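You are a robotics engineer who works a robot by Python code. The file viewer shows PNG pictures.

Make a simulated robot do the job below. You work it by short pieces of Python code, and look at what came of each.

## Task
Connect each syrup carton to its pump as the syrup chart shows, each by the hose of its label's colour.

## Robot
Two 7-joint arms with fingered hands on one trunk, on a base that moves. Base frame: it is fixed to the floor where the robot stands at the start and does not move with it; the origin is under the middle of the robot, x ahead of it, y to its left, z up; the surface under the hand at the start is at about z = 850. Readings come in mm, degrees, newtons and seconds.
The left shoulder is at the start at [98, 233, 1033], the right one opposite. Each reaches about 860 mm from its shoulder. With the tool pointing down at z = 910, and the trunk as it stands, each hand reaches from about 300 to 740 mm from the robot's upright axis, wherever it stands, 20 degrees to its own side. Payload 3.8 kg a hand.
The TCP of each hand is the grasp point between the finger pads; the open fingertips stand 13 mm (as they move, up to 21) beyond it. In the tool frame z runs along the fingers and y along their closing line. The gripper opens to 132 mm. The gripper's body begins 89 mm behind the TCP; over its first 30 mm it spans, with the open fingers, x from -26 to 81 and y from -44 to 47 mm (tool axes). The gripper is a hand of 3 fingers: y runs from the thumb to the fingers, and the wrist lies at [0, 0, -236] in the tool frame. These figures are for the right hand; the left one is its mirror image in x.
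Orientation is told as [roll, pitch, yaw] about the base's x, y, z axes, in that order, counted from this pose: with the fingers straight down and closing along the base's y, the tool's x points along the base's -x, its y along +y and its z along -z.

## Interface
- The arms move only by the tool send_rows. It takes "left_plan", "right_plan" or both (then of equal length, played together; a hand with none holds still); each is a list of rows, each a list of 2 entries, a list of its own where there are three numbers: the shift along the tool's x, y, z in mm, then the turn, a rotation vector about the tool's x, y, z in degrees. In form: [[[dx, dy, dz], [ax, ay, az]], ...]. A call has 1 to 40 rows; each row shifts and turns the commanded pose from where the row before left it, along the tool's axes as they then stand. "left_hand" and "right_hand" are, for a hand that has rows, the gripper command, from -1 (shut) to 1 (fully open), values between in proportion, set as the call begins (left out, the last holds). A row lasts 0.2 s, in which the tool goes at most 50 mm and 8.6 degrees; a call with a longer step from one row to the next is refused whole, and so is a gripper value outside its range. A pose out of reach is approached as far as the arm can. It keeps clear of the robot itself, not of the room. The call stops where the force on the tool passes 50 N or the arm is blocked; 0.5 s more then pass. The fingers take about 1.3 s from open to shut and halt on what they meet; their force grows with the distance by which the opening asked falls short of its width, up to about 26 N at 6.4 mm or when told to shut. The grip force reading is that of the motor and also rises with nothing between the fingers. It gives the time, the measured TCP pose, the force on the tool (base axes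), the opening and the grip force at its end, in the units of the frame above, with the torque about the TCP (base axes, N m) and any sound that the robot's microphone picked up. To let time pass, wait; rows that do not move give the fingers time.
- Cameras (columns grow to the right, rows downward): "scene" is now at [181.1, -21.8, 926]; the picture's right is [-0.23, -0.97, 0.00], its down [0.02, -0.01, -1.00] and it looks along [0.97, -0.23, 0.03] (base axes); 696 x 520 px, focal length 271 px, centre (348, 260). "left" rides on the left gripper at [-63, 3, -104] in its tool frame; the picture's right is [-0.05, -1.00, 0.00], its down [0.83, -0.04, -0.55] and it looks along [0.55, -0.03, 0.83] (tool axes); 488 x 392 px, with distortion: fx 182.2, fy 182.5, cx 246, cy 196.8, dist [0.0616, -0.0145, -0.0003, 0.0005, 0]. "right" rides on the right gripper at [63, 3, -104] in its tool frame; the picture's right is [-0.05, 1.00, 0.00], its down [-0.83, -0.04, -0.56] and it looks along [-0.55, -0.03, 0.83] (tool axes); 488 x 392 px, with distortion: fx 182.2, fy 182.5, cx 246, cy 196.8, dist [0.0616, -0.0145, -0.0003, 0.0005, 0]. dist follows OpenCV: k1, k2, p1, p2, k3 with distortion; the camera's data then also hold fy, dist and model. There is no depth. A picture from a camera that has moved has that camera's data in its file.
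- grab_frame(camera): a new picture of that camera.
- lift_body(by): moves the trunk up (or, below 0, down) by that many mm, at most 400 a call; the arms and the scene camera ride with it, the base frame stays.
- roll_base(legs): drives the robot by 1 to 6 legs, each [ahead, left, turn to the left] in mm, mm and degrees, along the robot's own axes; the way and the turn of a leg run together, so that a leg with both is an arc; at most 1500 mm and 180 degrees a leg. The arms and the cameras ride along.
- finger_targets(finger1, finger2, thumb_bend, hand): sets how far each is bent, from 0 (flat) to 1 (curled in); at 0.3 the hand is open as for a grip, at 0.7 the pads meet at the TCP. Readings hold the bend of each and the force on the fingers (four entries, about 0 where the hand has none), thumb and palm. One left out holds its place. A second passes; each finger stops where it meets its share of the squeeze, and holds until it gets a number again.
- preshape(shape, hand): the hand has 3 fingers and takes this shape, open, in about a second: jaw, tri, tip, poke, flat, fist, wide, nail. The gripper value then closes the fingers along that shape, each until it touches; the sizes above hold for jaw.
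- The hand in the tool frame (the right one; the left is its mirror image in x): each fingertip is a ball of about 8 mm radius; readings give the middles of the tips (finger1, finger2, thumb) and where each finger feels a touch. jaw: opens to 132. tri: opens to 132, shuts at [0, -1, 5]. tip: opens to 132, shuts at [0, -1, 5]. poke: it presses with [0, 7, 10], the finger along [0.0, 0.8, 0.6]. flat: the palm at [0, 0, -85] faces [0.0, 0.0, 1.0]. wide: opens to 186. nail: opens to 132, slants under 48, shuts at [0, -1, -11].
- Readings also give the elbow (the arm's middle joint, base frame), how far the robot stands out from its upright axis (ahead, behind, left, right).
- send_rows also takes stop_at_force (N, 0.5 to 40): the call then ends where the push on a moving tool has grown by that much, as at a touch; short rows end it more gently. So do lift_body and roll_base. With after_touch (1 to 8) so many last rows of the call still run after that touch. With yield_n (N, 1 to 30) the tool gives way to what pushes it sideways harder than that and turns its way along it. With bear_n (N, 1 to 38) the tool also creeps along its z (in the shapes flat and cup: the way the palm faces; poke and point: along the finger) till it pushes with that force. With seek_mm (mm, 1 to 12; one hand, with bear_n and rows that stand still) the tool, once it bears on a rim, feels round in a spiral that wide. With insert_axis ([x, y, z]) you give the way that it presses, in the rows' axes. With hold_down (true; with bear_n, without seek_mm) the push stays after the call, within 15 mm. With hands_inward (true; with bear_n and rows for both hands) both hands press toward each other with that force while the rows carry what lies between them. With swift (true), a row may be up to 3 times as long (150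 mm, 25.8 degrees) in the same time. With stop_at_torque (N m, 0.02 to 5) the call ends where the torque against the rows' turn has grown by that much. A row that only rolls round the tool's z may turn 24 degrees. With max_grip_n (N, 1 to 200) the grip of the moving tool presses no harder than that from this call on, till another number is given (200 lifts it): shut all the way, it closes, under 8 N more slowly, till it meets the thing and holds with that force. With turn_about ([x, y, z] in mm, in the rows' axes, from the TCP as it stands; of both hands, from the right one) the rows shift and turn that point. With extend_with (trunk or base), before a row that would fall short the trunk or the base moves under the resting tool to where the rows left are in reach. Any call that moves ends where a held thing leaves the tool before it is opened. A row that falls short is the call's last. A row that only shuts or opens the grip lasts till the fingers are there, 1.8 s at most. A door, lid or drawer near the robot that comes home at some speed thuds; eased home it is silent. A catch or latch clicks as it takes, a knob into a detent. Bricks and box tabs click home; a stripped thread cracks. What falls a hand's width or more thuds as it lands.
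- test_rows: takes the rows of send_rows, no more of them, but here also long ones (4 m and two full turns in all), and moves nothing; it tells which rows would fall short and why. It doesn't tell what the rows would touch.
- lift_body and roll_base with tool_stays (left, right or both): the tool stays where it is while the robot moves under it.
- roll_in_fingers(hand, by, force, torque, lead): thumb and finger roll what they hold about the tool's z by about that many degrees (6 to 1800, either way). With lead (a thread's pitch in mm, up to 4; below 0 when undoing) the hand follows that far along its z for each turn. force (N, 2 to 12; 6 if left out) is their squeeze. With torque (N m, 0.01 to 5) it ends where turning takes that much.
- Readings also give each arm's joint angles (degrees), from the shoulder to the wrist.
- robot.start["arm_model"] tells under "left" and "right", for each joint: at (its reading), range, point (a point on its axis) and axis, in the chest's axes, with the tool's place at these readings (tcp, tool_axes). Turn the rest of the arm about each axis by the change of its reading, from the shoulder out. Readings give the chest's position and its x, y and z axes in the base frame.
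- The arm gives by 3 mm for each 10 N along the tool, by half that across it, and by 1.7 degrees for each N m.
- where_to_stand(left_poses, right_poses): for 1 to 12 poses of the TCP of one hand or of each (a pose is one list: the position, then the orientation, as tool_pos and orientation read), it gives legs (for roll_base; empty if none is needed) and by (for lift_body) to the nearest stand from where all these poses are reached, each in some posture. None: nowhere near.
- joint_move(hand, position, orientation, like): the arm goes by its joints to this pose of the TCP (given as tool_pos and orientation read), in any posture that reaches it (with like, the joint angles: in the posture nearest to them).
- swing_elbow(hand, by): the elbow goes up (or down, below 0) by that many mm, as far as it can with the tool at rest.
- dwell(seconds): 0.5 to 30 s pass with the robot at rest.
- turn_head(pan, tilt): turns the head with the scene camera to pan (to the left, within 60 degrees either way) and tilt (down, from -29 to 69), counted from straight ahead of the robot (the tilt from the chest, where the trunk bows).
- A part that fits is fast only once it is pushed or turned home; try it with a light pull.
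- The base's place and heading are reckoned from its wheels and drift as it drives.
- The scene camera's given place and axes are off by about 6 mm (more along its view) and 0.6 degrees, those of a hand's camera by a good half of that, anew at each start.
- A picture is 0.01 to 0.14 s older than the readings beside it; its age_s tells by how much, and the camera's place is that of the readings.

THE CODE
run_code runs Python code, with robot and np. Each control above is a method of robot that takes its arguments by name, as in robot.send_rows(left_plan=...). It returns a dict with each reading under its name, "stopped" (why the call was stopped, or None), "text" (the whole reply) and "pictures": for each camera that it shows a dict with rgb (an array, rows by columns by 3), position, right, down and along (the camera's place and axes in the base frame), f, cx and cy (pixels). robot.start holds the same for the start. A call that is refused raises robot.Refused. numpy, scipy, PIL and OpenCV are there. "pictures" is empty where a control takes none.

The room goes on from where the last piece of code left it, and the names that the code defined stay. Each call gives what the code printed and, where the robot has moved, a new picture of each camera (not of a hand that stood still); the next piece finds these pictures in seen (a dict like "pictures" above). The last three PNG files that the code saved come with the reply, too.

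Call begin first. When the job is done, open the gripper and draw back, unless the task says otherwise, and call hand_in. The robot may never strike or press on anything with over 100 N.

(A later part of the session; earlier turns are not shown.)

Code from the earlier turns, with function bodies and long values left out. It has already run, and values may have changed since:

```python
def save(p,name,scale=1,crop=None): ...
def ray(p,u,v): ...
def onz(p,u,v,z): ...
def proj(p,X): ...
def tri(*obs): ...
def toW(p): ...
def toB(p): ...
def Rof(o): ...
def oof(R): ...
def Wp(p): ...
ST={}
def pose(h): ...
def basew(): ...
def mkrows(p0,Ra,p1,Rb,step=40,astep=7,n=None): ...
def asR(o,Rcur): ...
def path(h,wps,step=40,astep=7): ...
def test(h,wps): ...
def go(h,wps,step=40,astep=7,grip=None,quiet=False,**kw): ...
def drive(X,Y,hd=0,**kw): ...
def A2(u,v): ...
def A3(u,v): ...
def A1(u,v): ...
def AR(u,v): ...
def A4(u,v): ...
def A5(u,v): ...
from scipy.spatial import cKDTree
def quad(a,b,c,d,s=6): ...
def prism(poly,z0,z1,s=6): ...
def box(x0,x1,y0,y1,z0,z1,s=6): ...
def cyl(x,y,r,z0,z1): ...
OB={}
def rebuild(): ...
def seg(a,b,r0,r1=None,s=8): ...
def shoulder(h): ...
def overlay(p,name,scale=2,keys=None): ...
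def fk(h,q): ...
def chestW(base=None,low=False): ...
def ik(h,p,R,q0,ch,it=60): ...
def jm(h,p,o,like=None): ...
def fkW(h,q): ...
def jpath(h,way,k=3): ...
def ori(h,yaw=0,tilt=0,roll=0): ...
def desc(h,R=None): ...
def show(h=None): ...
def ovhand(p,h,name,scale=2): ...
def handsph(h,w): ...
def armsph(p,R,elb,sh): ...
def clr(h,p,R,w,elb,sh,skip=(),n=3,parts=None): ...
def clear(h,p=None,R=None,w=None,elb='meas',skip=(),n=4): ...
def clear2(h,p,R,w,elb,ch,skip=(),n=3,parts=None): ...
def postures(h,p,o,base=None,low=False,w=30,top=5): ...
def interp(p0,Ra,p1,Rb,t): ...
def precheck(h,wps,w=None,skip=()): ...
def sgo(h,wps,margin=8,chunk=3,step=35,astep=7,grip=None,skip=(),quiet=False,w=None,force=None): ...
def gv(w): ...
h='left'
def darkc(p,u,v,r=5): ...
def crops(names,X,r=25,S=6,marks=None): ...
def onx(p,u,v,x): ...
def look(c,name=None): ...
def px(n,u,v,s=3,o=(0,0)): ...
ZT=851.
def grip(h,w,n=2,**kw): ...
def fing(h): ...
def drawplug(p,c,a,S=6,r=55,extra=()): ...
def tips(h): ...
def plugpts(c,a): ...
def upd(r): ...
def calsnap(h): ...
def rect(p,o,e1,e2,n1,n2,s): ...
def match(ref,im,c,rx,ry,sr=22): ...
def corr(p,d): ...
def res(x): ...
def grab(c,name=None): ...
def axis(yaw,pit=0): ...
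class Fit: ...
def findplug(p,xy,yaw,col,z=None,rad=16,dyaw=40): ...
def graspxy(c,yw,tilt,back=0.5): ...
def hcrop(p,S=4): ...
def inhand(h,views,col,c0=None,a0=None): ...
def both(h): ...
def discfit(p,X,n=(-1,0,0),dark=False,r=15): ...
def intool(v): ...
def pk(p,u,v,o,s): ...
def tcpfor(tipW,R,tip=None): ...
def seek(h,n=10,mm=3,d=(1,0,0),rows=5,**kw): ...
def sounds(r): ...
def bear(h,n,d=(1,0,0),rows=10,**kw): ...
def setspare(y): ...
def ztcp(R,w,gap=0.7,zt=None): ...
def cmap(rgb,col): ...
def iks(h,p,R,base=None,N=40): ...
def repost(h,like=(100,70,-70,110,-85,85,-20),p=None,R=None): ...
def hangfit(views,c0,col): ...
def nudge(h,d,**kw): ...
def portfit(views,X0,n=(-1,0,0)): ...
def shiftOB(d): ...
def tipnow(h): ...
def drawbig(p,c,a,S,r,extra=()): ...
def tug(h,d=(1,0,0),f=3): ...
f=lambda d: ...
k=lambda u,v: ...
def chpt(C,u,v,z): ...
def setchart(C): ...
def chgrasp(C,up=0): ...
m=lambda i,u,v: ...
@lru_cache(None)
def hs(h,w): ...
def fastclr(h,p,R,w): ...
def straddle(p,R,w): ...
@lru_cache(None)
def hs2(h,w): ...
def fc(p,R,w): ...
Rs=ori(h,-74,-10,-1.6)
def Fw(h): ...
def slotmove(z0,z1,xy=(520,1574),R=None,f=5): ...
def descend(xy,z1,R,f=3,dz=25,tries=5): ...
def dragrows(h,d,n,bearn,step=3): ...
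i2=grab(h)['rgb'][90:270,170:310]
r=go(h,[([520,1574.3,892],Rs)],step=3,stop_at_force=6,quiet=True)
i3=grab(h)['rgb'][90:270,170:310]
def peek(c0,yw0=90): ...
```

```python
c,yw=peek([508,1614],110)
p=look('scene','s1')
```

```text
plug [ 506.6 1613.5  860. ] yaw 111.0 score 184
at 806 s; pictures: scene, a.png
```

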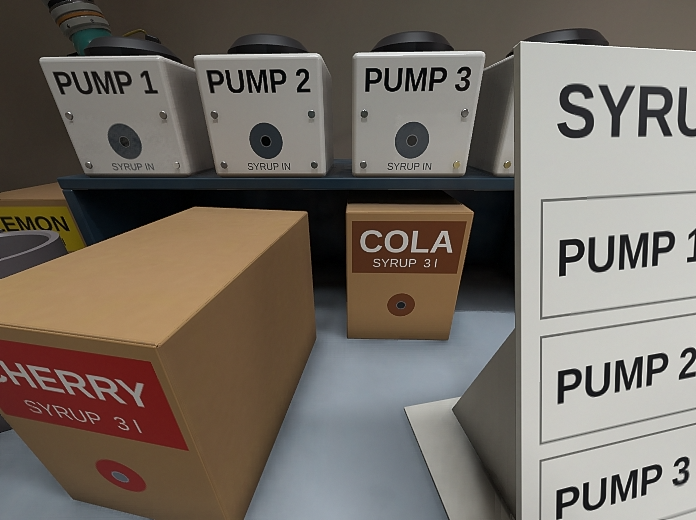

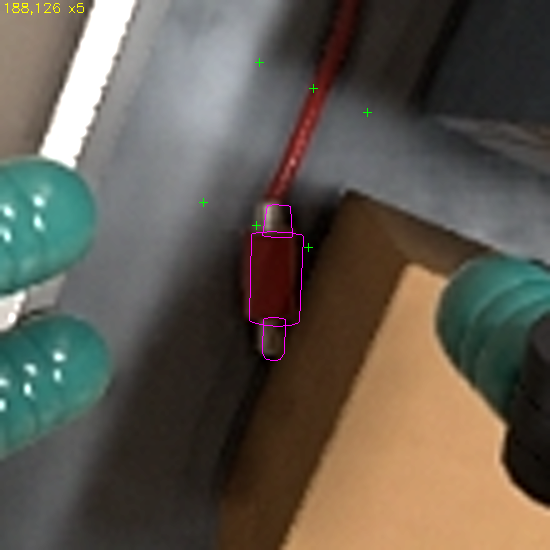

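```python
Rd=ori(h,-58.3,-1,-1.3)
grip(h,0,n=7,max_grip_n=25)
assert sgo(h,[([523.5,1550,1062],Rd)],margin=2,w=-16)
xy=descend([524.5,1550],876,Rd)
assert xy is not None
r=go(h,[([*xy,864],Rd)],step=2,stop_at_force=3);print(r['stopped'],Fw(h));fing(h)
dragrows(h,[0,-20,0],4,4)
dragrows(h,[0,-18,0],2,4)
print(pose(h)[0])
```

```text
left pos [ 522.  1551.5 1063.5] yaw/tilt/roll [-58.5  -1.1  -1.4] F [ 0.5 -0.5 -0.5] w 0.2 gf 25.0 elb [ 240. 1629. 1285.] q [ 100.   83.  -96.   54.  -70.   93. -128.]
    clear [(5, 'cam', 'wall'), (14, 'fing', 'wall'), (20, 'body', 'wall')]
down [ 526.4 1551.2  875.4] [ 0.3  0.4 -0.1]
left pos [ 525.3 1551.   866.6] yaw/tilt/roll [-58.2  -0.9  -1.4] F [1.  0.6 0.8] w 0.2 gf 25.5 elb [ 259. 1621. 1202.] q [  78.   75.  -97.   53.  -66.   70. -128.]
    clear [(-4, 'fing', 'lip'), (1, 'fing', 'shelf'), (2, 'cam', 'wall')]
STOPPED stopped in row 6 (left hand): the force on the tool changed by as much as was asked; the commanded pose now lies on the row's line, as far along as the tool got
stopped in row 6 (left hand): the force on the tool changed by as much as was asked; the commanded pose now lies on the row's line, as far along as the tool got [1.  0.6 0.8]
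 w 0.2 gf 25.5 ff [0.1, 0.1, 0.0, 0.1, 0.1, 0.0] tips [[-12.5, 1.8, 4.4], [11.8, 3.2, 3.5], [-0.5, 0.5, 2.0]] touch None
[ 522.3 1532.2  866.2] [-0.7  0.8  3.3] None
 w 0.2 gf 24.6 ff [0.1, 0.0, 0.0, 0.0, 0.0, 0.0] tips [[-12.5, 1.8, 4.4], [11.6, 1.9, 3.2], [-0.5, 0.5, 2.0]] touch None
[ 522.8 1513.7  865.8] [-0.1  1.8  3.4] None
 w 0.2 gf 24.7 ff [0.0, 0.1, 0.1, 0.0, 0.1, 0.0] tips [[-12.5, 1.8, 4.4], [11.6, 1.9, 3.2], [-0.5, 0.5, 2.0]] touch None
[ 522.8 1513.7  865.8]
at 836 s; pictures: scene, left
```

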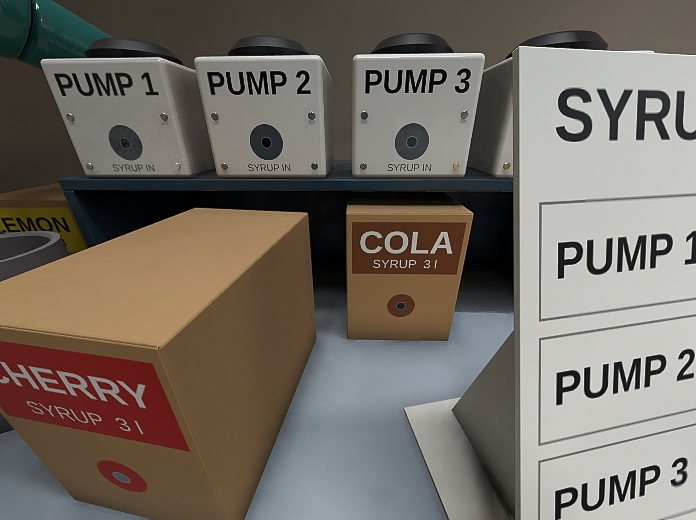

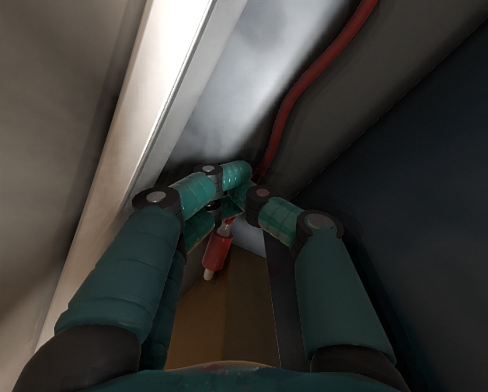

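```python
p,R=pose(h)
r=go(h,[([523.5,1513.5,882],Rd)],step=3,stop_at_force=6,quiet=True);print(r['stopped'])
r=go(h,[([524.7,1548,884],Rd)],step=4,stop_at_force=5,quiet=True);print(r['stopped'],pose(h)[0])
pl=look(h,'m0')
ok=slotmove(884,1055,(524.7,1548),Rd);print(ok)
if ok: c,yw=peek([514,1576],100)
```

```text
None
None [ 524.4 1547.6  883.1]
True
plug [ 509.2 1578.7  860. ] yaw 104.9 score 143
at 858 s; pictures: scene, left, a.png
```

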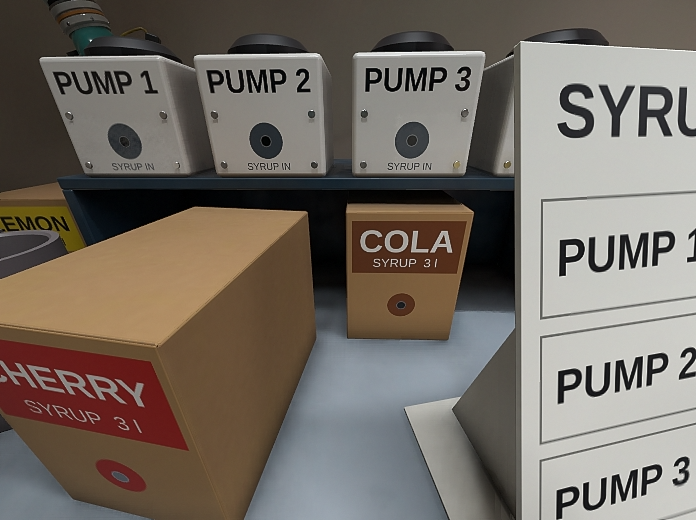

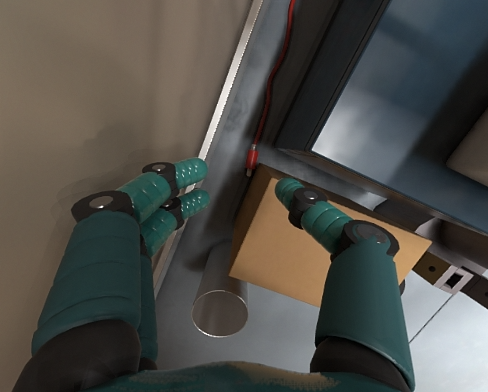

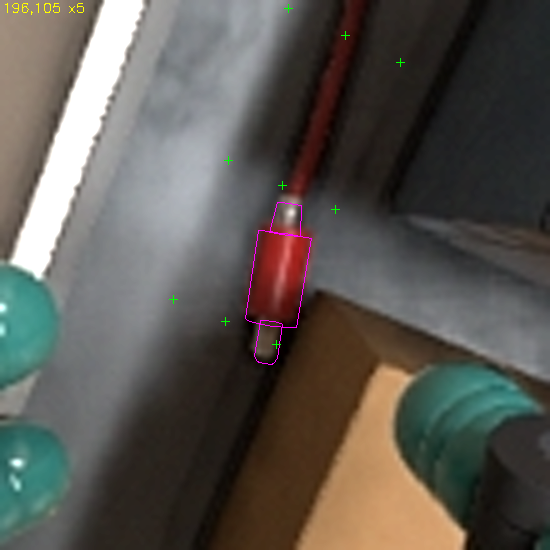

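```python
def hsA(y1,y2,yt):
    f=[]
    for x,y in((-12,y1),(12,y2)):
        d=y-17.8
        f+=[seg((x,y,5),(x,36+.65*d,-11),8,9,4),seg((x,36+.65*d,-11),(x,46+.4*d,-44),9,11,4),seg((x,46+.4*d,-44),(x,32,-90),11,13,5)]
    y=-yt;d=y-17.8
    f+=[seg((0,-y,4),(0,-25-.85*d,-15),8,9,4),seg((0,-25-.85*d,-15),(0,-45-.4*d,-44),9,11,4),seg((0,-45-.4*d,-44),(0,-25,-92),11,13,5)]
    return np.vstack(f)
BC=hs2('left',0)[1]
loc=np.vstack([v for k_,v in OB.items() if k_ in('wall','lip','shelf','lemon','pipe1','pump1')]);loc=loc[(loc[:,1]>1420)&(loc[:,1]<1720)&(loc[:,0]>400)]
KD2=cKDTree(loc)
def need(p,R,c,yw,lat=18):
    n=np.array([np.sin(np.radians(yw)),-np.cos(np.radians(yw)),0]);a=axis(yw);out=[];al=[]
    for x,z,s in((-12,5,1),(12,5,1),(0,4,-1)):
        q=p+R@np.array([x,0,z]);y=(s*lat-(q-c)@n)/(R[:,1]@n);out.append(y)
        y0=(s*17-(q-c)@n)/(R[:,1]@n);al.append((q+R[:,1]*y0-c)@a)
    return out,al
def ev(x,c,yw,lat=18,full=False):
    R=ori(h,*x[2:5]);p=np.array([x[0],x[1],867.])
    ys,al=need(p,R,c,yw,lat);S=hsA(*ys)
    T=np.array([[-12,ys[0],5],[12,ys[1],5],[0,ys[2],4]])@R.T;p[2]=ZT+8.7-T[:,2].min()
    d=KD2.query(S[:,:3]@R.T+p)[0]-S[:,3];b=(KD2.query(BC[:,:3]@R.T+p)[0]-BC[:,3]).min()
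    hz=T[:,2].max()-T[:,2].min()
    if full: return p,np.round(ys,1),np.round(al,1),[round(d[a_:a_+13].min(),1) for a_ in(0,13,26)],round(b,1),round(hz,1)
    return -min(d.min(),b)+0.3*max(0,abs(al[2])-8)+0.15*max(0,hz-5)+0.02*abs(x[3])+0.05*max(0,abs(x[2]+180-yw)-15)
print(ev([519,1574.5,-74,-10,-1.6],np.array([519,1574.5,860]),95,full=True))
print(ev([519,1574.5,-74,-10,-1.6],np.array([519,1574.5,860]),106,lat=11,full=True))
from scipy.optimize import differential_evolution as DE
for cc,y_ in(([509.2,1578.7],105),([511,1572],102),([513,1566],100),([515,1560],97)):
    cc=np.array([*cc,860.])
    r=DE(ev,[(505,535),(1550,1590),(-110,-55),(-25,20),(-12,8)],args=(cc,y_),seed=1,maxiter=40,popsize=12,tol=1e-3,polish=False)
    print(cc,r.x,round(r.fun,2),ev(r.x,cc,y_,full=True))
```

```text
(array([ 519. , 1574.5,  867.2]), array([ 16.4,  20.9, -18.1]), array([-7.8, 16.2, -2.6]), [np.float64(0.4), np.float64(-5.0), np.float64(2.9)], np.float64(2.5), np.float64(4.0))
(array([ 519. , 1574.5,  867. ]), array([ 11.2,  11.1, -10.9]), array([-10.9,  12.7,   0.7]), [np.float64(2.8), np.float64(-3.1), np.float64(9.2)], np.float64(2.5), np.float64(4.2))
[ 509.2 1578.7  860. ] [ 505.  1564.4  -96.4   -7.   -11.2] -0.14 (array([ 505. , 1564.4,  872.6]), array([ 34. ,  23.9, -10.6]), array([-34.5,  -9. ,  -8.5]), [np.float64(5.1), np.float64(1.7), np.float64(6.4)], np.float64(1.7), np.float64(11.1))
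[ 511. 1572.  860.] [ 505.1 1563.   -96.4   -5.9  -11.3] -0.8 (array([ 505.1, 1563. ,  872.2]), array([ 32.7,  24.1, -10.4]), array([-27.8,  -2.6,  -4. ]), [np.float64(5.4), np.float64(1.9), np.float64(6.1)], np.float64(1.9), np.float64(10.6))
[ 513. 1566.  860.] [ 505.2 1564.4  -95.    -6.8  -11. ] -0.99 (array([ 505.2, 1564.4,  872. ]), array([31.7, 24.7, -9.9]), array([-18.6,   6. ,   2.7]), [np.float64(5.4), np.float64(1.9), np.float64(4.0)], np.float64(1.9), np.float64(10.3))
[ 515. 1560.  860.] [ 505.1 1559.8  -94.2   -4.5  -10.5] -0.73 (array([ 505.1, 1559.8,  871.4]), array([32.3, 27.1, -7.8]), array([-16.1,   8.3,   2.7]), [np.float64(4.9), np.float64(1.5), np.float64(5.2)], np.float64(1.5), np.float64(9.2))
at 858 s; pictures: none, as the robot has not moved
```

```python
FT=[]
for b in (0.58,0.62,0.66,0.70,0.73):
    r=upd(robot.finger_targets(finger1=b,finger2=b,thumb_bend=0.55,hand='left'))
    FT.append(('f',b,ST['left_fingertips']));print(b,ST['left_fingertips'],{k_:v for k_,v in ST.items() if 'left' in k_ and 'bend' in k_})
upd(robot.finger_targets(finger1=0.6,finger2=0.6,hand='left'))
for b in (0.58,0.61,0.64,0.67,0.70):
    r=upd(robot.finger_targets(thumb_bend=b,hand='left'))
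    FT.append(('t',b,ST['left_fingertips']));print(b,ST['left_fingertips'])
print(Fw(h))
```

```text
0.58 [[-12.4, 29.7, 4.5], [11.6, 30.2, 5.1], [0.4, -33.5, 4.3]] {'left_bend': [0.57, 0.57, 0.55]}
0.62 [[-12.0, 21.3, 5.0], [12.7, 21.9, 5.4], [0.4, -33.5, 4.3]] {'left_bend': [0.62, 0.62, 0.55]}
0.66 [[-12.5, 14.0, 5.2], [12.2, 14.9, 4.8], [0.4, -33.5, 4.3]] {'left_bend': [0.66, 0.66, 0.55]}
0.7 [[-11.1, 7.9, 5.1], [12.8, 7.3, 4.6], [0.4, -33.5, 4.3]] {'left_bend': [0.7, 0.7, 0.55]}
0.73 [[-12.3, 3.3, 0.7], [12.6, 3.1, 1.9], [0.4, -33.5, 4.3]] {'left_bend': [0.73, 0.73, 0.55]}
0.58 [[-12.0, 24.2, 5.2], [12.2, 24.9, 4.7], [0.3, -30.7, 3.5]]
0.61 [[-12.0, 24.2, 5.2], [12.2, 24.9, 4.7], [0.0, -24.4, 4.6]]
0.64 [[-12.0, 24.2, 5.2], [12.2, 24.9, 4.7], [0.5, -18.8, 3.4]]
0.67 [[-12.0, 24.2, 5.2], [12.2, 24.9, 4.7], [0.2, -13.7, 4.0]]
0.7 [[-12.0, 24.2, 5.2], [12.2, 24.9, 4.7], [-0.5, -9.0, 3.7]]
[ 0.2 -0.3 -0.1]
at 868 s; pictures: scene, left
```

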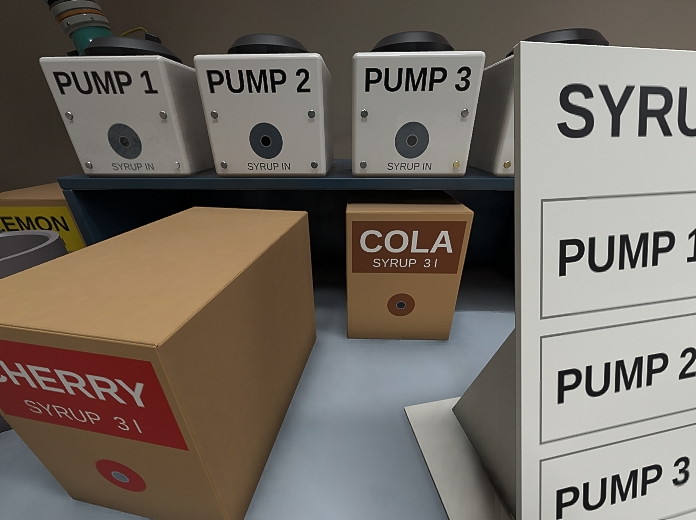

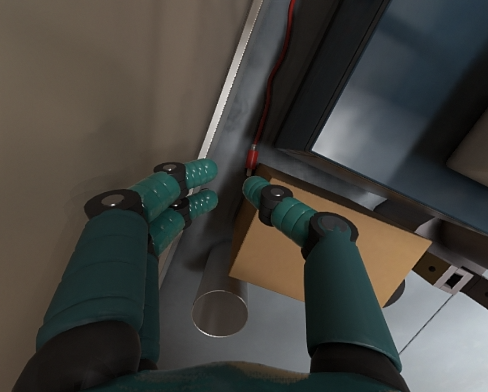

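```python
def hsA(y1,y2,yt):
    f=[]
    for x,y in((-12,y1),(12,y2)):
        d=y-17.8
        f.append(np.vstack([seg((x,y,5),(x,36+.65*d,-11),8,9,4),seg((x,36+.65*d,-11),(x,46+.4*d,-44),9,11,4),seg((x,46+.4*d,-44),(x,32,-90),11,13,5)]))
    y=-yt;d=y-17.8
    f.append(np.vstack([seg((0,-y,4),(0,-25-.85*d,-15),8,9,4),seg((0,-25-.85*d,-15),(0,-45-.4*d,-44),9,11,4),seg((0,-45-.4*d,-44),(0,-25,-92),11,13,5)]))
    return f
loc=np.vstack([v+(np.array([3,0,0]) if k_=='lip' else 0) for k_,v in OB.items() if k_ in('wall','lip','shelf','lemon','pipe1','pump1')]);loc=loc[(loc[:,1]>1420)&(loc[:,1]<1720)&(loc[:,0]>400)]
KD2=cKDTree(loc)
def ev(x,c,yw,lat=18,full=False):
    R=ori(h,*x[2:5]);p=np.array([x[0],x[1],867.])
    ys,al=need(p,R,c,yw,lat);S=hsA(*ys)
    T=np.array([[-12,ys[0],5],[12,ys[1],5],[0,ys[2],4]])@R.T;p[2]=ZT+8.7-T[:,2].min()
    d=[(KD2.query(s[:,:3]@R.T+p)[0]-s[:,3]).min() for s in S];b=(KD2.query(BC[:,:3]@R.T+p)[0]-BC[:,3]).min()
    hz=T[:,2].max()-T[:,2].min()
    if full: return p,np.round(ys,1),np.round(al,1),np.round(d,1),round(b,1),round(hz,1)
    return -min(min(d),b)+0.2*max(0,abs(al[2])-4)+0.4*max(0,hz-3)+0.02*abs(x[3])+0.05*max(0,abs(x[2]+180-yw)-12)+0.3*max(0,9-min(ys[:2]))
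print(ev([519,1574.5,-74,-10,-1.6],np.array([519,1574.5,860]),106,lat=11,full=True))
for cc,y_ in(([509.2,1578.7],105),([511,1572],102),([513,1566],100),([515,1560],97),([512,1560],97)):
    cc=np.array([*cc,860.])
    r=DE(ev,[(505,535),(1550,1590),(-110,-55),(-25,20),(-12,8)],args=(cc,y_),seed=1,maxiter=60,popsize=12,tol=1e-3,polish=False)
    print(cc,r.x,round(r.fun,2),ev(r.x,cc,y_,full=True))
```

```text
(array([ 519. , 1574.5,  867. ]), array([ 11.2,  11.1, -10.9]), array([-10.9,  12.7,   0.7]), array([-0.1,  6.6,  1.9]), np.float64(2.5), np.float64(4.2))
[ 509.2 1578.7  860. ] [ 519.2 1570.8  -80.4   -8.7   -1.3] 0.2 (array([ 519.2, 1570.8,  866.7]), array([ 11.7,   9.4, -25.6]), array([-22.3,   1.5,  -7.3]), array([0.9, 5.9, 0.9]), np.float64(0.9), np.float64(3.7))
[ 511. 1572.  860.] [ 519.3 1569.7  -82.    -8.4   -1.6] -0.61 (array([ 519.3, 1569.7,  866.7]), array([ 11.3,   9.6, -25.7]), array([-15.9,   7.9,  -1.7]), array([1.1, 5.2, 1.2]), np.float64(1.1), np.float64(3.8))
[ 513. 1566.  860.] [ 520.8 1556.3  -96.9   -3.5   -2.5] -0.59 (array([ 520.8, 1556.3,  866.1]), array([ 16.4,   9. , -25. ]), array([-26.4,  -1.4,  -3.6]), array([1.2, 1.1, 2.9]), np.float64(1.1), np.float64(3.5))
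[ 515. 1560.  860.] [ 520.2 1553.9  -95.1   -1.9   -2.3] -0.78 (array([ 520.2, 1553.9,  865.8]), array([ 16.6,  11.4, -22.8]), array([-21.5,   3. ,  -2. ]), array([1. , 0.8, 0.9]), np.float64(0.8), np.float64(3.0))
[ 512. 1560.  860.] [ 519.2 1558.2  -94.3   -4.2   -3.7] -1.36 (array([ 519.2, 1558.2,  866.5]), array([ 14. ,   9.1, -25.3]), array([-16.5,   7.9,   2.4]), array([2., 2., 2.]), np.float64(2.0), np.float64(4.4))
at 868 s; pictures: none, as the robot has not moved
```

```python
Rs=ori(h,-80.4,-8.7,-1.4)
for z in (1060,1020,1000,980,950,920,885): print(z,clear(h,[519.5,1571,z],Rs,w=-10,elb=None,n=4))
grip(h,0,n=7,max_grip_n=20)
assert sgo(h,[([519,1571,1062],Rs)],margin=2,w=-16)
xy=descend([519.5,1571],884,Rs)
fing(h)
```

```text
1060 [(16, 'fing', 'wall'), (18, 'body', 'wall'), (29, 'cam', 'wall'), (44, 'fing', 'shelf')]
1020 [(16, 'fing', 'wall'), (17, 'cam', 'pipe1'), (18, 'body', 'wall'), (19, 'fing', 'lemon')]
1000 [(9, 'fing', 'shelf'), (11, 'cam', 'pipe1'), (11, 'fing', 'lemon'), (16, 'fing', 'wall')]
980 [(4, 'fing', 'lemon'), (4, 'fing', 'shelf'), (14, 'cam', 'pipe1'), (16, 'fing', 'wall')]
950 [(4, 'fing', 'lemon'), (4, 'fing', 'shelf'), (16, 'body', 'shelf'), (16, 'fing', 'wall')]
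920 [(2, 'body', 'shelf'), (4, 'fing', 'lemon'), (4, 'fing', 'shelf'), (15, 'body', 'lemon')]
885 [(1, 'body', 'lemon'), (2, 'body', 'shelf'), (4, 'fing', 'lemon'), (4, 'fing', 'shelf')]
left pos [ 519.1 1571.3 1063.7] yaw/tilt/roll [-80.3  -8.8  -1.5] F [-0.   0.5 -0.2] w 0.1 gf 20.0 elb [ 247. 1621. 1280.] q [  99.   81.  -93.   54.  -78.   97. -149.]
    clear [(14, 'fing', 'wall'), (18, 'body', 'wall'), (25, 'fore', 'wall')]
touch [ 520.4 1571.7  913.7] [2.3 0.5 0.6] [0.0, 0.1, 0.1, 0.0, 0.0, 2.8] None
down [ 521.9 1570.9  884.3] [ 0.9 -0.7  0.3]
 w 0.1 gf 20.6 ff [0.0, 0.0, 0.0, 0.0, 0.0, 0.3] tips [[-11.9, 2.1, 5.1], [12.6, 3.2, 3.9], [-0.3, -0.9, 1.7]] touch None
at 892 s; pictures: scene, left
```

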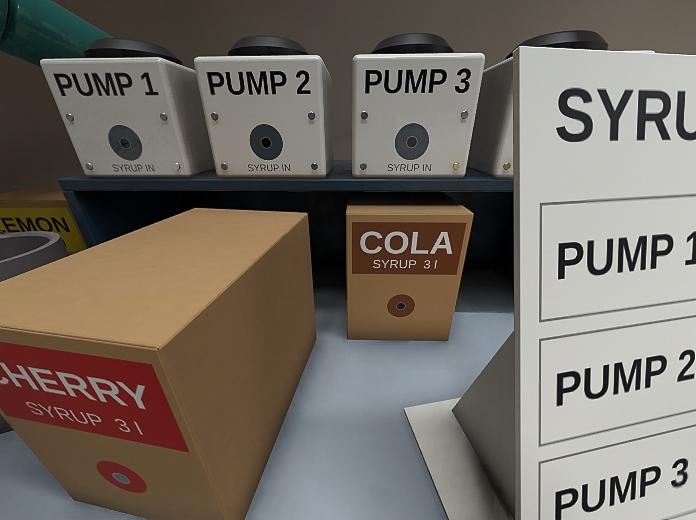

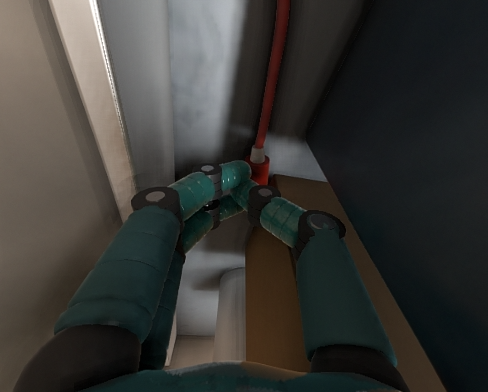

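```python
for f1,f2,tb in((0.70,0.69,0.68),(0.69,0.67,0.64),(0.685,0.66,0.61),(0.685,0.66,0.59)):
    r=upd(robot.finger_targets(finger1=f1,finger2=f2,thumb_bend=tb,hand='left'));fing(h);print(Fw(h),pose(h)[0])
    if max(ST['left_finger forces'])>6: break
p=look(h,'m0');c,yw=findplug(p,[509,1578],105,'red',rad=4,dyaw=10);print(tips(h))
im=drawplug(p,c,axis(yw),6,45,[[*t[:2],860] for t in tips(h)]);save(im,'a.png')
```

```text
w 8.5 gf 0.5 ff [0.0, 0.0, 0.1, 0.0, 0.0, 0.4] tips [[-12.2, 7.5, 5.5], [12.0, 9.1, 4.6], [0.4, -11.8, 3.7]] touch None
[-0.1 -0.1  1. ] [ 521.8 1571.   884.4]
 w 16.4 gf 0.4 ff [0.0, 0.1, 0.1, 0.1, 0.0, 0.4] tips [[-12.2, 10.2, 4.7], [12.5, 13.3, 5.3], [0.0, -19.2, 3.6]] touch None
[ 0.5 -0.2 -0.5] [ 521.8 1571.   884.4]
 w 22.5 gf 1.3 ff [0.0, 0.1, 0.0, 0.0, 1.4, 0.5] tips [[-12.3, 10.7, 5.7], [12.7, 14.9, 5.0], [0.8, -23.9, 4.4]] touch [None, None, [7.7, -25.8, 5.6]]
[ 0.6 -1.6 -0.8] [ 521.7 1570.5  884.4]
 w 25.6 gf 1.1 ff [0.0, 0.0, 0.0, 0.0, 1.2, 0.4] tips [[-12.3, 10.7, 5.7], [12.7, 14.9, 5.0], [0.1, -28.2, 4.2]] touch [None, None, [8.0, -26.3, 4.8]]
[-0.5 -1.1 -0.5] [ 521.6 1570.6  884.4]
plug [ 508.6 1579.8  860. ] yaw 108.1 score 627
[[ 533.9 1561.4  876.7]
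 [ 534.  1586.3  881.1]
 [ 495.2 1566.4  880.6]]
at 899 s; pictures: scene, left, a.png
```

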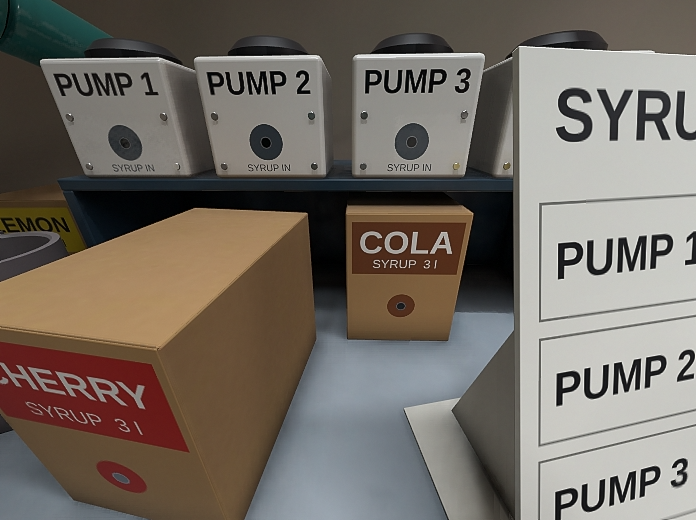

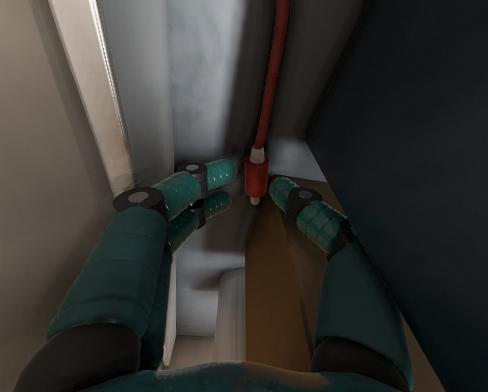

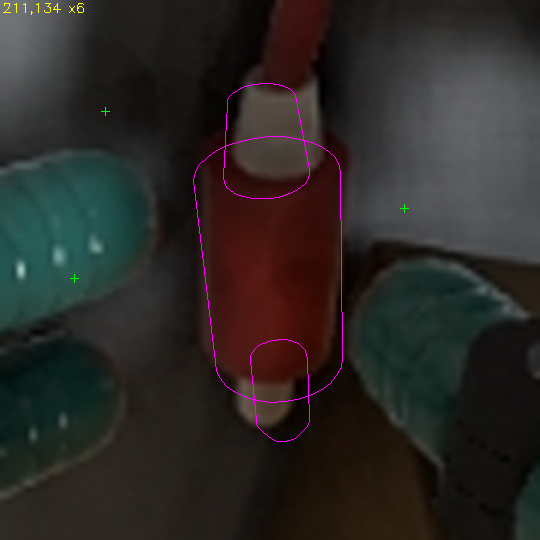

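```python
r=go(h,[([521.5,1570,884],Rs)],step=2,quiet=True)
r=upd(robot.finger_targets(finger1=0.695,finger2=0.67,thumb_bend=0.572,hand='left'));fing(h);print(Fw(h),pose(h)[0])
r=go(h,[([521.3,1570,866.5],Rs)],step=2,stop_at_force=6,quiet=True);print(r['stopped'],Fw(h),pose(h)[0]);fing(h);print(tips(h))
p=look(h,'m0');save(crops([(p,px(p,[512,1572,862]))],45,6) if False else drawplug(p,np.array([508.5,1577,860]),axis(100),6,50),'a.png')
```

```text
w 23.5 gf 1.3 ff [0.1, 0.0, 0.0, 0.0, 1.2, 0.4] tips [[-11.6, 9.3, 5.5], [12.2, 13.0, 4.7], [-0.5, -26.7, 4.3]] touch [None, None, [7.4, -26.3, 5.0]]
[-0.3 -0.9 -0.1] [ 521.7 1570.7  884.4]
stopped in row 9 (left hand): the force on the tool changed by as much as was asked; the commanded pose now lies on the row's line, as far along as the tool got [-2.6  0.7  0.5] [ 520.7 1570.5  869.8]
 w 30.8 gf 3.7 ff [4.3, 0.1, 0.0, 0.0, 1.4, 1.5] tips [[-12.3, 12.2, 7.2], [12.2, 13.0, 4.7], [0.4, -32.4, 2.0]] touch [[-13.4, 49.0, -41.0], None, [-10.3, -46.6, -67.9]]
[[ 534.3 1561.6  860.5]
 [ 531.4 1585.2  866.6]
 [ 488.6 1565.9  868.8]]
at 903 s; pictures: scene, left, a.png
```

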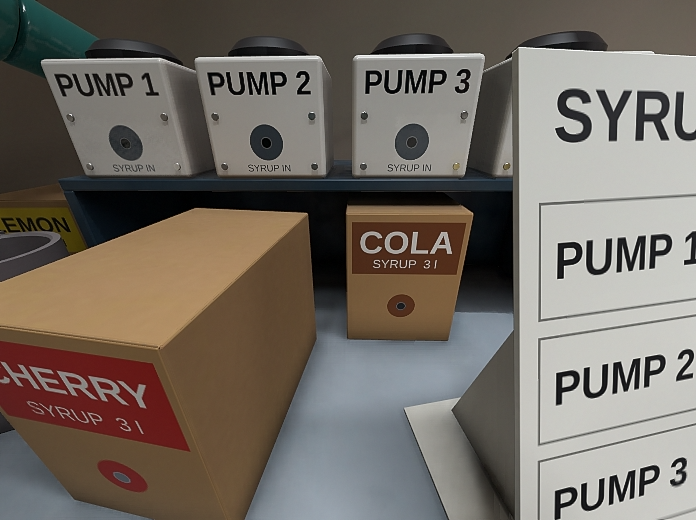

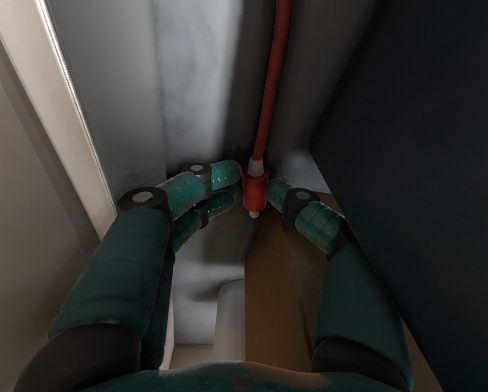

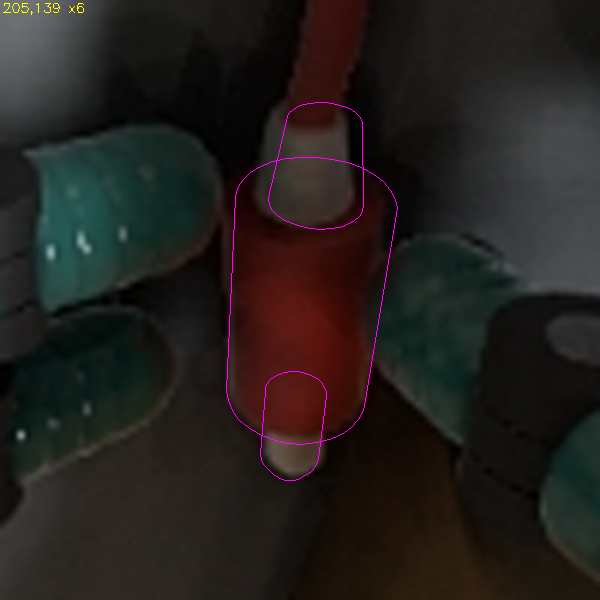

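```python
r=upd(robot.finger_targets(finger1=0.712,thumb_bend=0.585,hand='left'));fing(h);print(Fw(h),pose(h)[0])
r=go(h,[([520.8,1570.5,865],Rs)],step=1.5,stop_at_force=6,quiet=True);print(r['stopped'],Fw(h),pose(h)[0]);fing(h);print(tips(h))
p=look(h,'m0');save(drawplug(p,np.array([510,1577,860]),axis(100),6,50),'a.png')
```

```text
w 13.5 gf 2.0 ff [1.8, 0.4, 0.0, 0.0, 2.6, 0.1] tips [[-12.2, 5.6, 3.7], [12.2, 13.0, 4.7], [-0.3, -20.7, 0.8]] touch [[-8.6, -0.5, 6.9], [10.6, 52.3, -40.8], [-0.9, -14.5, 5.9]]
[ 0.3  1.1 -0.6] [ 522.8 1570.6  870.2]
stopped in row 2 (left hand): the held thing left the tool; the commanded pose is now the measured one [ 0.1  0.5 -0.5] [ 522.  1570.6  869.3]
 w 19.3 gf 0.6 ff [0.0, 0.2, 0.1, 0.0, 0.7, 0.2] tips [[-11.4, 3.9, 3.3], [12.2, 13.0, 4.7], [1.0, -29.6, 3.8]] touch [None, None, [-10.2, -45.0, -67.7]]
[[ 527.5 1560.6  864.2]
 [ 532.7 1585.3  866.1]
 [ 492.5 1567.3  866.5]]
at 907 s; pictures: scene, left, a.png
```

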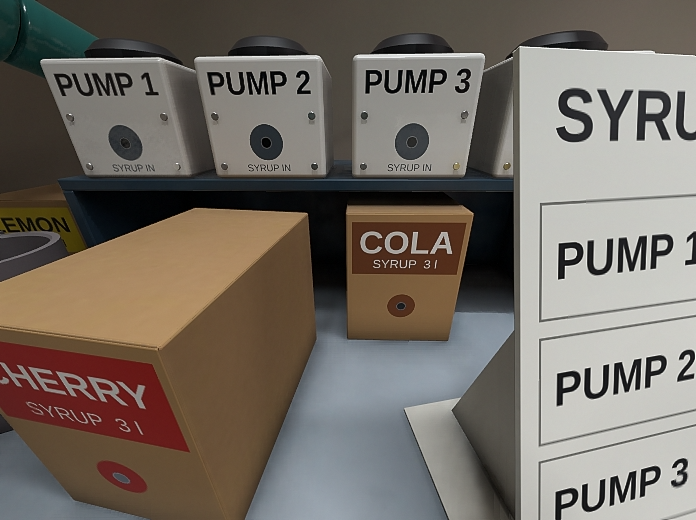

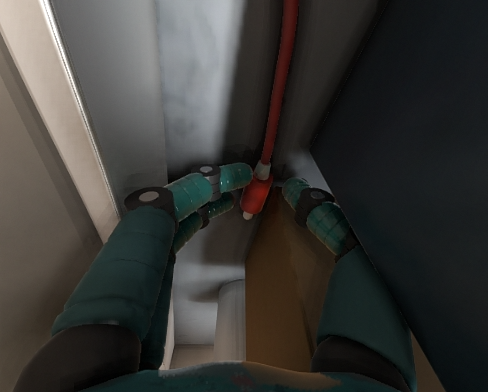

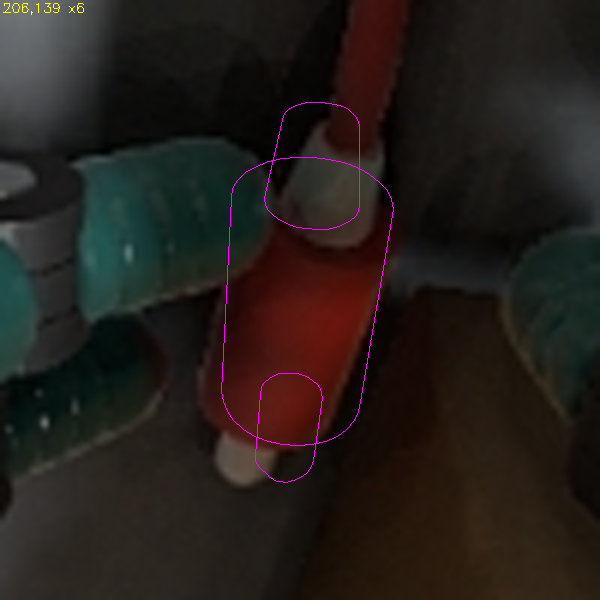

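```python
r=go(h,[([521.3,1571.5,864.5],Rs)],step=1.5,stop_at_force=6,quiet=True);print(r['stopped'],Fw(h),pose(h)[0]);fing(h);print(tips(h))
p=look(h,'m0');c,yw=findplug(p,[514,1578],82,'red',rad=4,dyaw=10);save(drawplug(p,c,axis(yw),6,50,list(tips(h))),'a.png')
```

```text
None [0.5 0.8 0.9] [ 521.4 1570.6  864.9]
 w 17.5 gf 1.1 ff [0.7, 0.1, 0.0, 0.0, 1.4, 0.2] tips [[-11.6, 1.8, 1.0], [12.2, 13.0, 4.7], [0.4, -29.0, 1.7]] touch [[-7.9, -4.0, 4.3], None, [-1.6, -21.0, 3.9]]
[[ 524.9 1559.7  862.1]
 [ 532.  1585.3  861.7]
 [ 492.6 1566.5  864.1]]
plug [ 508.8 1582.5  860. ] yaw 89.3 score 747
at 909 s; pictures: scene, left, a.png
```

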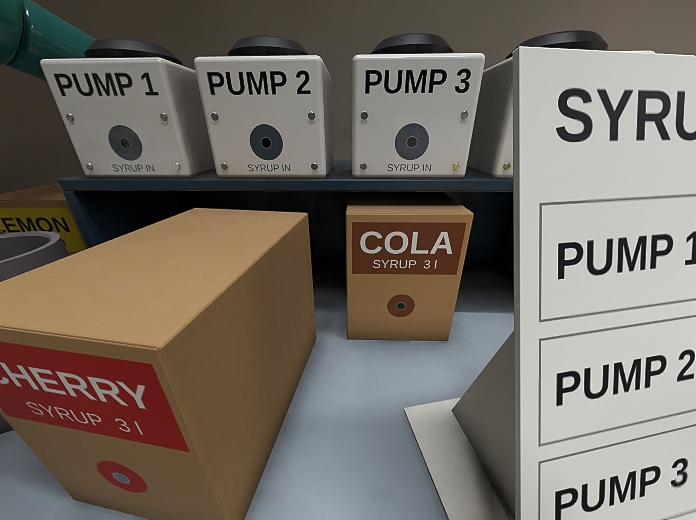

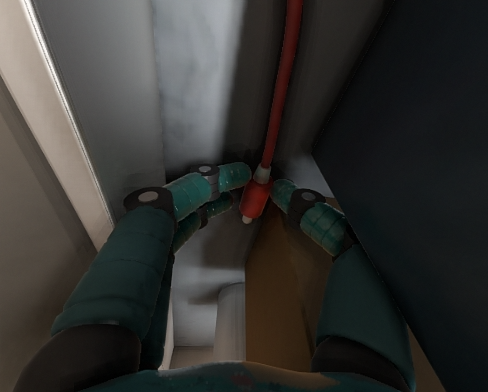

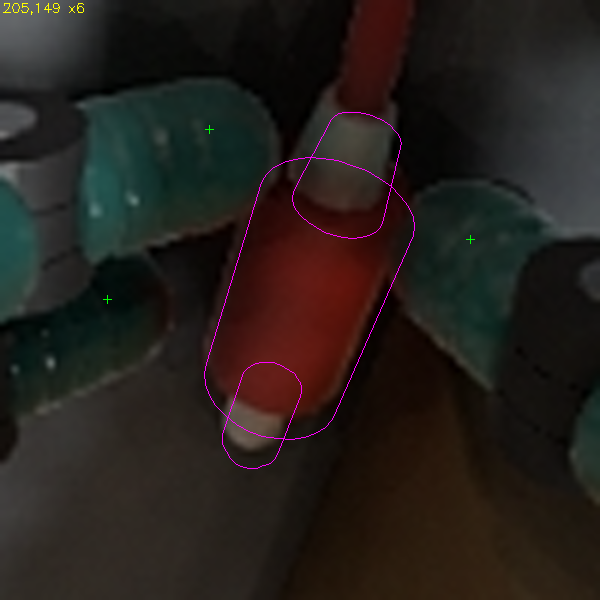

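```python
grip(h,0,n=8,max_grip_n=5);fing(h);print(Fw(h),pose(h)[0]);print(tips(h))
p=look(h,'m0');save(drawplug(p,np.array([512,1579,860]),axis(92),6,50,list(tips(h))),'a.png')
```

```text
w 17.3 gf 5.0 ff [3.6, 1.2, 0.0, 0.0, 3.6, 0.1] tips [[-11.7, 4.5, 4.1], [11.8, 5.0, 4.7], [-0.3, -27.2, 3.1]] touch [[-12.5, 0.6, 9.5], [11.4, -1.3, 6.8], [1.8, -21.6, 5.0]]
[ 0.6 -1.1  3.4] [ 522.8 1571.3  865. ]
[[ 528.9 1561.2  859.1]
 [ 525.6 1584.3  862. ]
 [ 495.9 1566.9  862.6]]
at 911 s; pictures: scene, a.png
```

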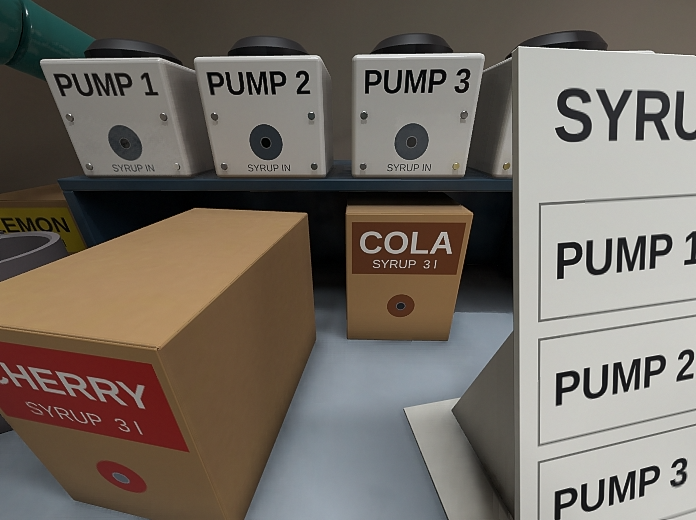

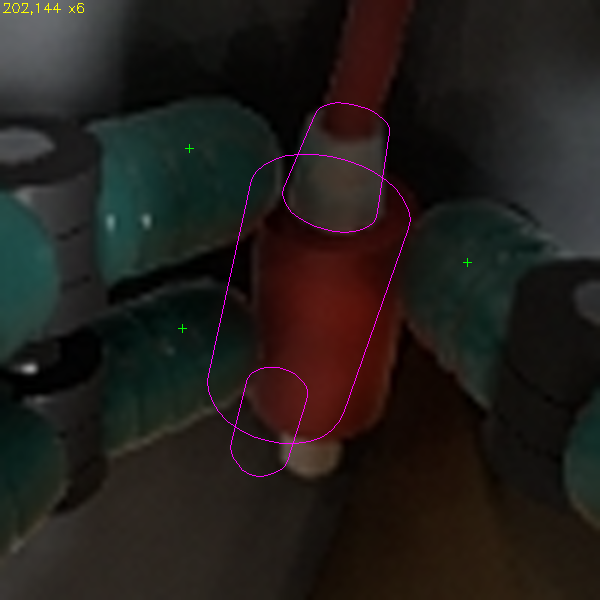

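```python
r=go(h,[([521.8,1571,880],Rs)],step=3,quiet=True);print(r['stopped'],Fw(h),pose(h)[0]);fing(h)
p=look(h,'m0');save(drawplug(p,np.array([510,1579,875]),axis(102),6,50,list(tips(h))),'a.png')
```

```text
stopped in row 6 (left hand): the held thing left the tool; the commanded pose is now the measured one [ 0.2 -0.8  0.4] [ 520.7 1571.3  875.4]
 w 9.6 gf 3.1 ff [0.0, 0.0, 0.0, 0.0, 0.8, 0.7] tips [[-12.1, 2.1, 4.3], [12.4, 1.5, 4.7], [-0.4, -22.7, 4.0]] touch [None, None, [8.0, -25.1, 5.1]]
at 913 s; pictures: scene, left, a.png
```

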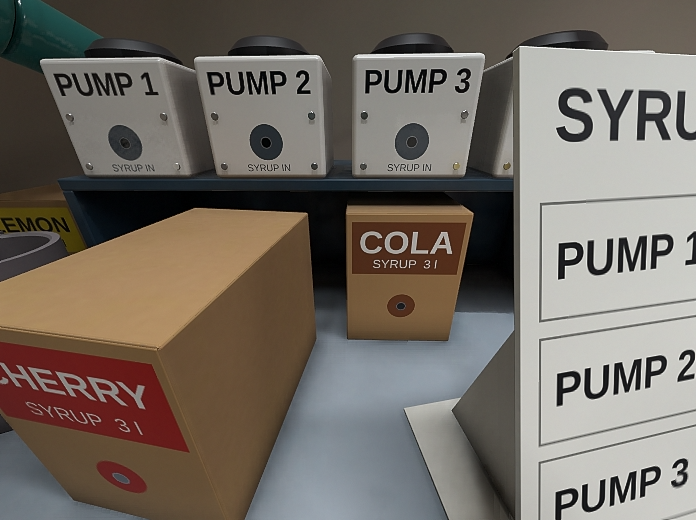

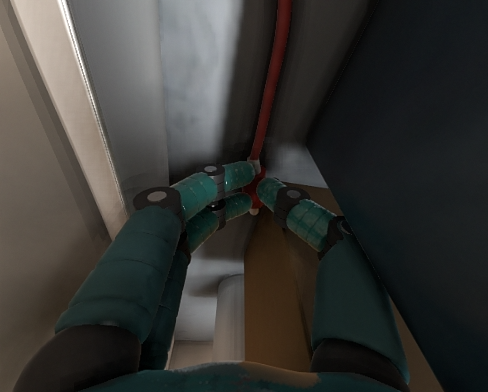

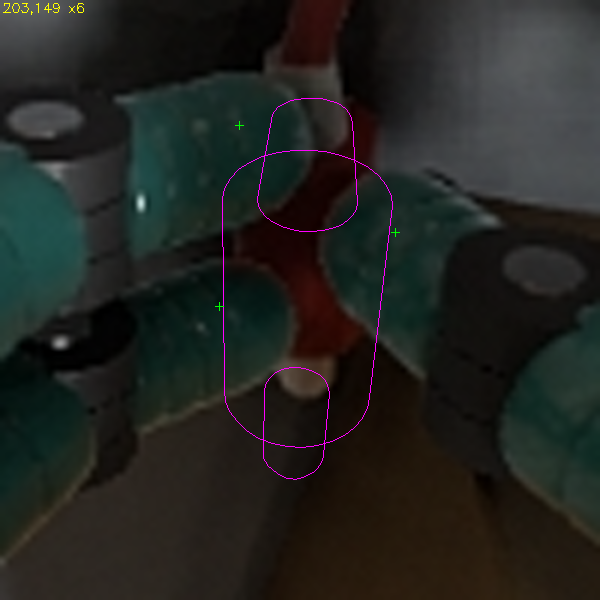

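```python
def cl3(p,R,ys):
    p=np.array(p,float);return np.round([(KD2.query(s[:,:3]@R.T+p)[0]-s[:,3]).min() for s in hsA(*ys)+[BC]],1)
print('now',cl3([521.4,1570.6,865],Rs,(10,13,-29)),cl3([521.4,1570.6,865],Rs,(11,11,-22)))
for Y,yw_,tl in((1563,-85,-5),(1563,-88,-5),(1562,-90,-4.5),(1563,-82,-5)):
    print(Y,yw_,tl,cl3([521,Y,865],ori(h,yw_,tl,-1.6),(11,11,-22)),cl3([521,Y,865],ori(h,yw_,tl,-1.6),(12,13,-26)))
r=upd(robot.finger_targets(finger1=0.69,finger2=0.675,thumb_bend=0.59,hand='left'));fing(h);print(Fw(h),pose(h)[0])
p=look(h,'m0');c,yw=findplug(p,[510,1579],100,'red',rad=4,dyaw=10);save(drawplug(p,c,axis(yw),6,50,list(tips(h))),'a.png');print(tips(h))
```

```text
now [-0.7  2.   0.8  2.2] [-1.1  2.8  1.6  2.2]
1563 -85 -5 [0.5 2.4 0.4 0.5] [0.1 1.6 0.1 0.5]
1563 -88 -5 [ 1.2  1.9  2.3 -0.4] [ 0.8  1.1  2.  -0.4]
1562 -90 -4.5 [ 1.6  1.5  3.  -1. ] [ 1.2  0.7  2.7 -1. ]
1563 -82 -5 [-0.1  3.1 -1.6  1.4] [-0.5  2.3 -1.9  1.4]
 w 26.6 gf 1.1 ff [0.0, 0.1, 0.0, 0.0, 0.6, 0.6] tips [[-11.7, 9.6, 4.7], [12.3, 9.5, 7.0], [0.5, -30.6, 5.0]] touch [None, None, [7.9, -30.0, 5.8]]
[ 0.5 -0.3  0.2] [ 520.6 1571.5  874.9]
plug [ 506.9 1583.8  860. ] yaw 112.3 score 614
[[ 531.6 1562.   868.2]
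 [ 527.5 1585.7  869.5]
 [ 496.8 1568.1  871.2]]
at 915 s; pictures: scene, left, a.png
```

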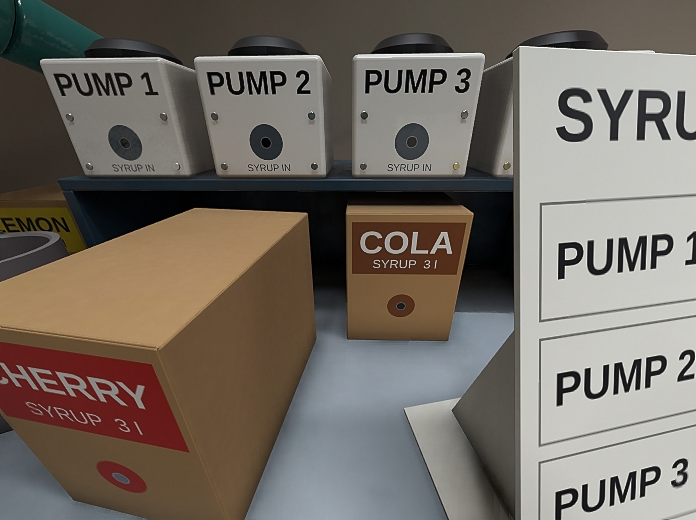

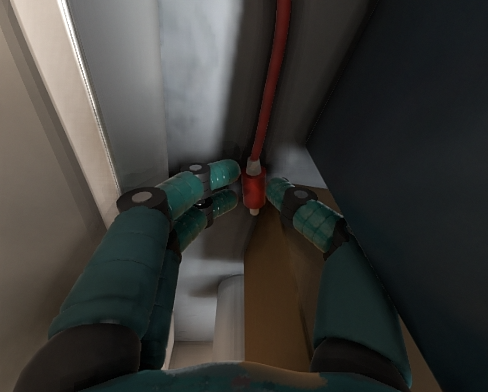

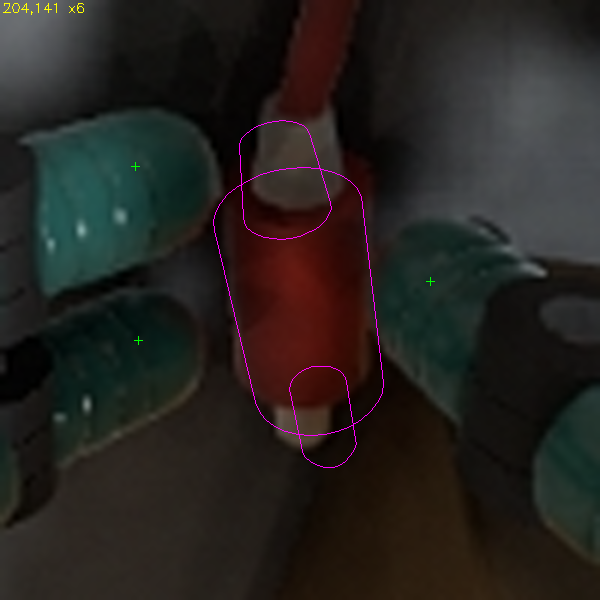

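```python
r=go(h,[([521.5,1570.5,888],Rs)],step=3,stop_at_force=6,quiet=True);print(r['stopped'],Fw(h),pose(h)[0])
grip(h,0,n=7,max_grip_n=20);fing(h)
ok=slotmove(888,1058,(521.5,1571),Rs);assert ok
grip(h,0,n=2,max_grip_n=25)
assert sgo(h,[([523.5,1550,1062],Rd)],margin=2,w=-16)
xy=descend([524.5,1550],884,Rd)
assert xy is not None
r=go(h,[([524,1532,882],Rd)],step=3,stop_at_force=4,quiet=True);print(r['stopped'],Fw(h),pose(h)[0])
p=look(h,'m0');save(drawplug(p,np.array([508,1580,860]),axis(105),4,80,list(tips(h))+[[x,y,854] for x in(510,520,530) for y in(1500,1520,1540)]),'a.png')
```

```text
None [ 0.7 -0.4 -0.2] [ 522.9 1569.2  889. ]
 w 0.0 gf 19.9 ff [0.0, 0.0, 0.0, 0.0, 0.0, 0.1] tips [[-12.1, 1.8, 3.8], [11.9, 1.0, 3.3], [-0.3, -3.2, 1.7]] touch None
left pos [ 522.3 1550.3 1062.5] yaw/tilt/roll [-58.3  -1.3  -1.4] F [ 0.9 -0.4  0.7] w 0.0 gf 24.8 elb [ 243. 1628. 1279.] q [  98.   82.  -92.   54.  -72.   94. -127.]
    clear [(5, 'cam', 'wall'), (13, 'fing', 'wall'), (20, 'body', 'wall')]
touch [ 525.3 1550.2  974.9] [ 0.6 -0.2  0.2] [0.0, 0.0, 0.0, 0.0, 1.0, 0.1] [None, None, [5.0, -46.6, -39.9]]
Traceback (most recent call last):
  File "code129", line 7, in <module>
    assert xy is not None
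           ^^^^^^^^^^^^^^
AssertionError
at 938 s; pictures: scene, left
```

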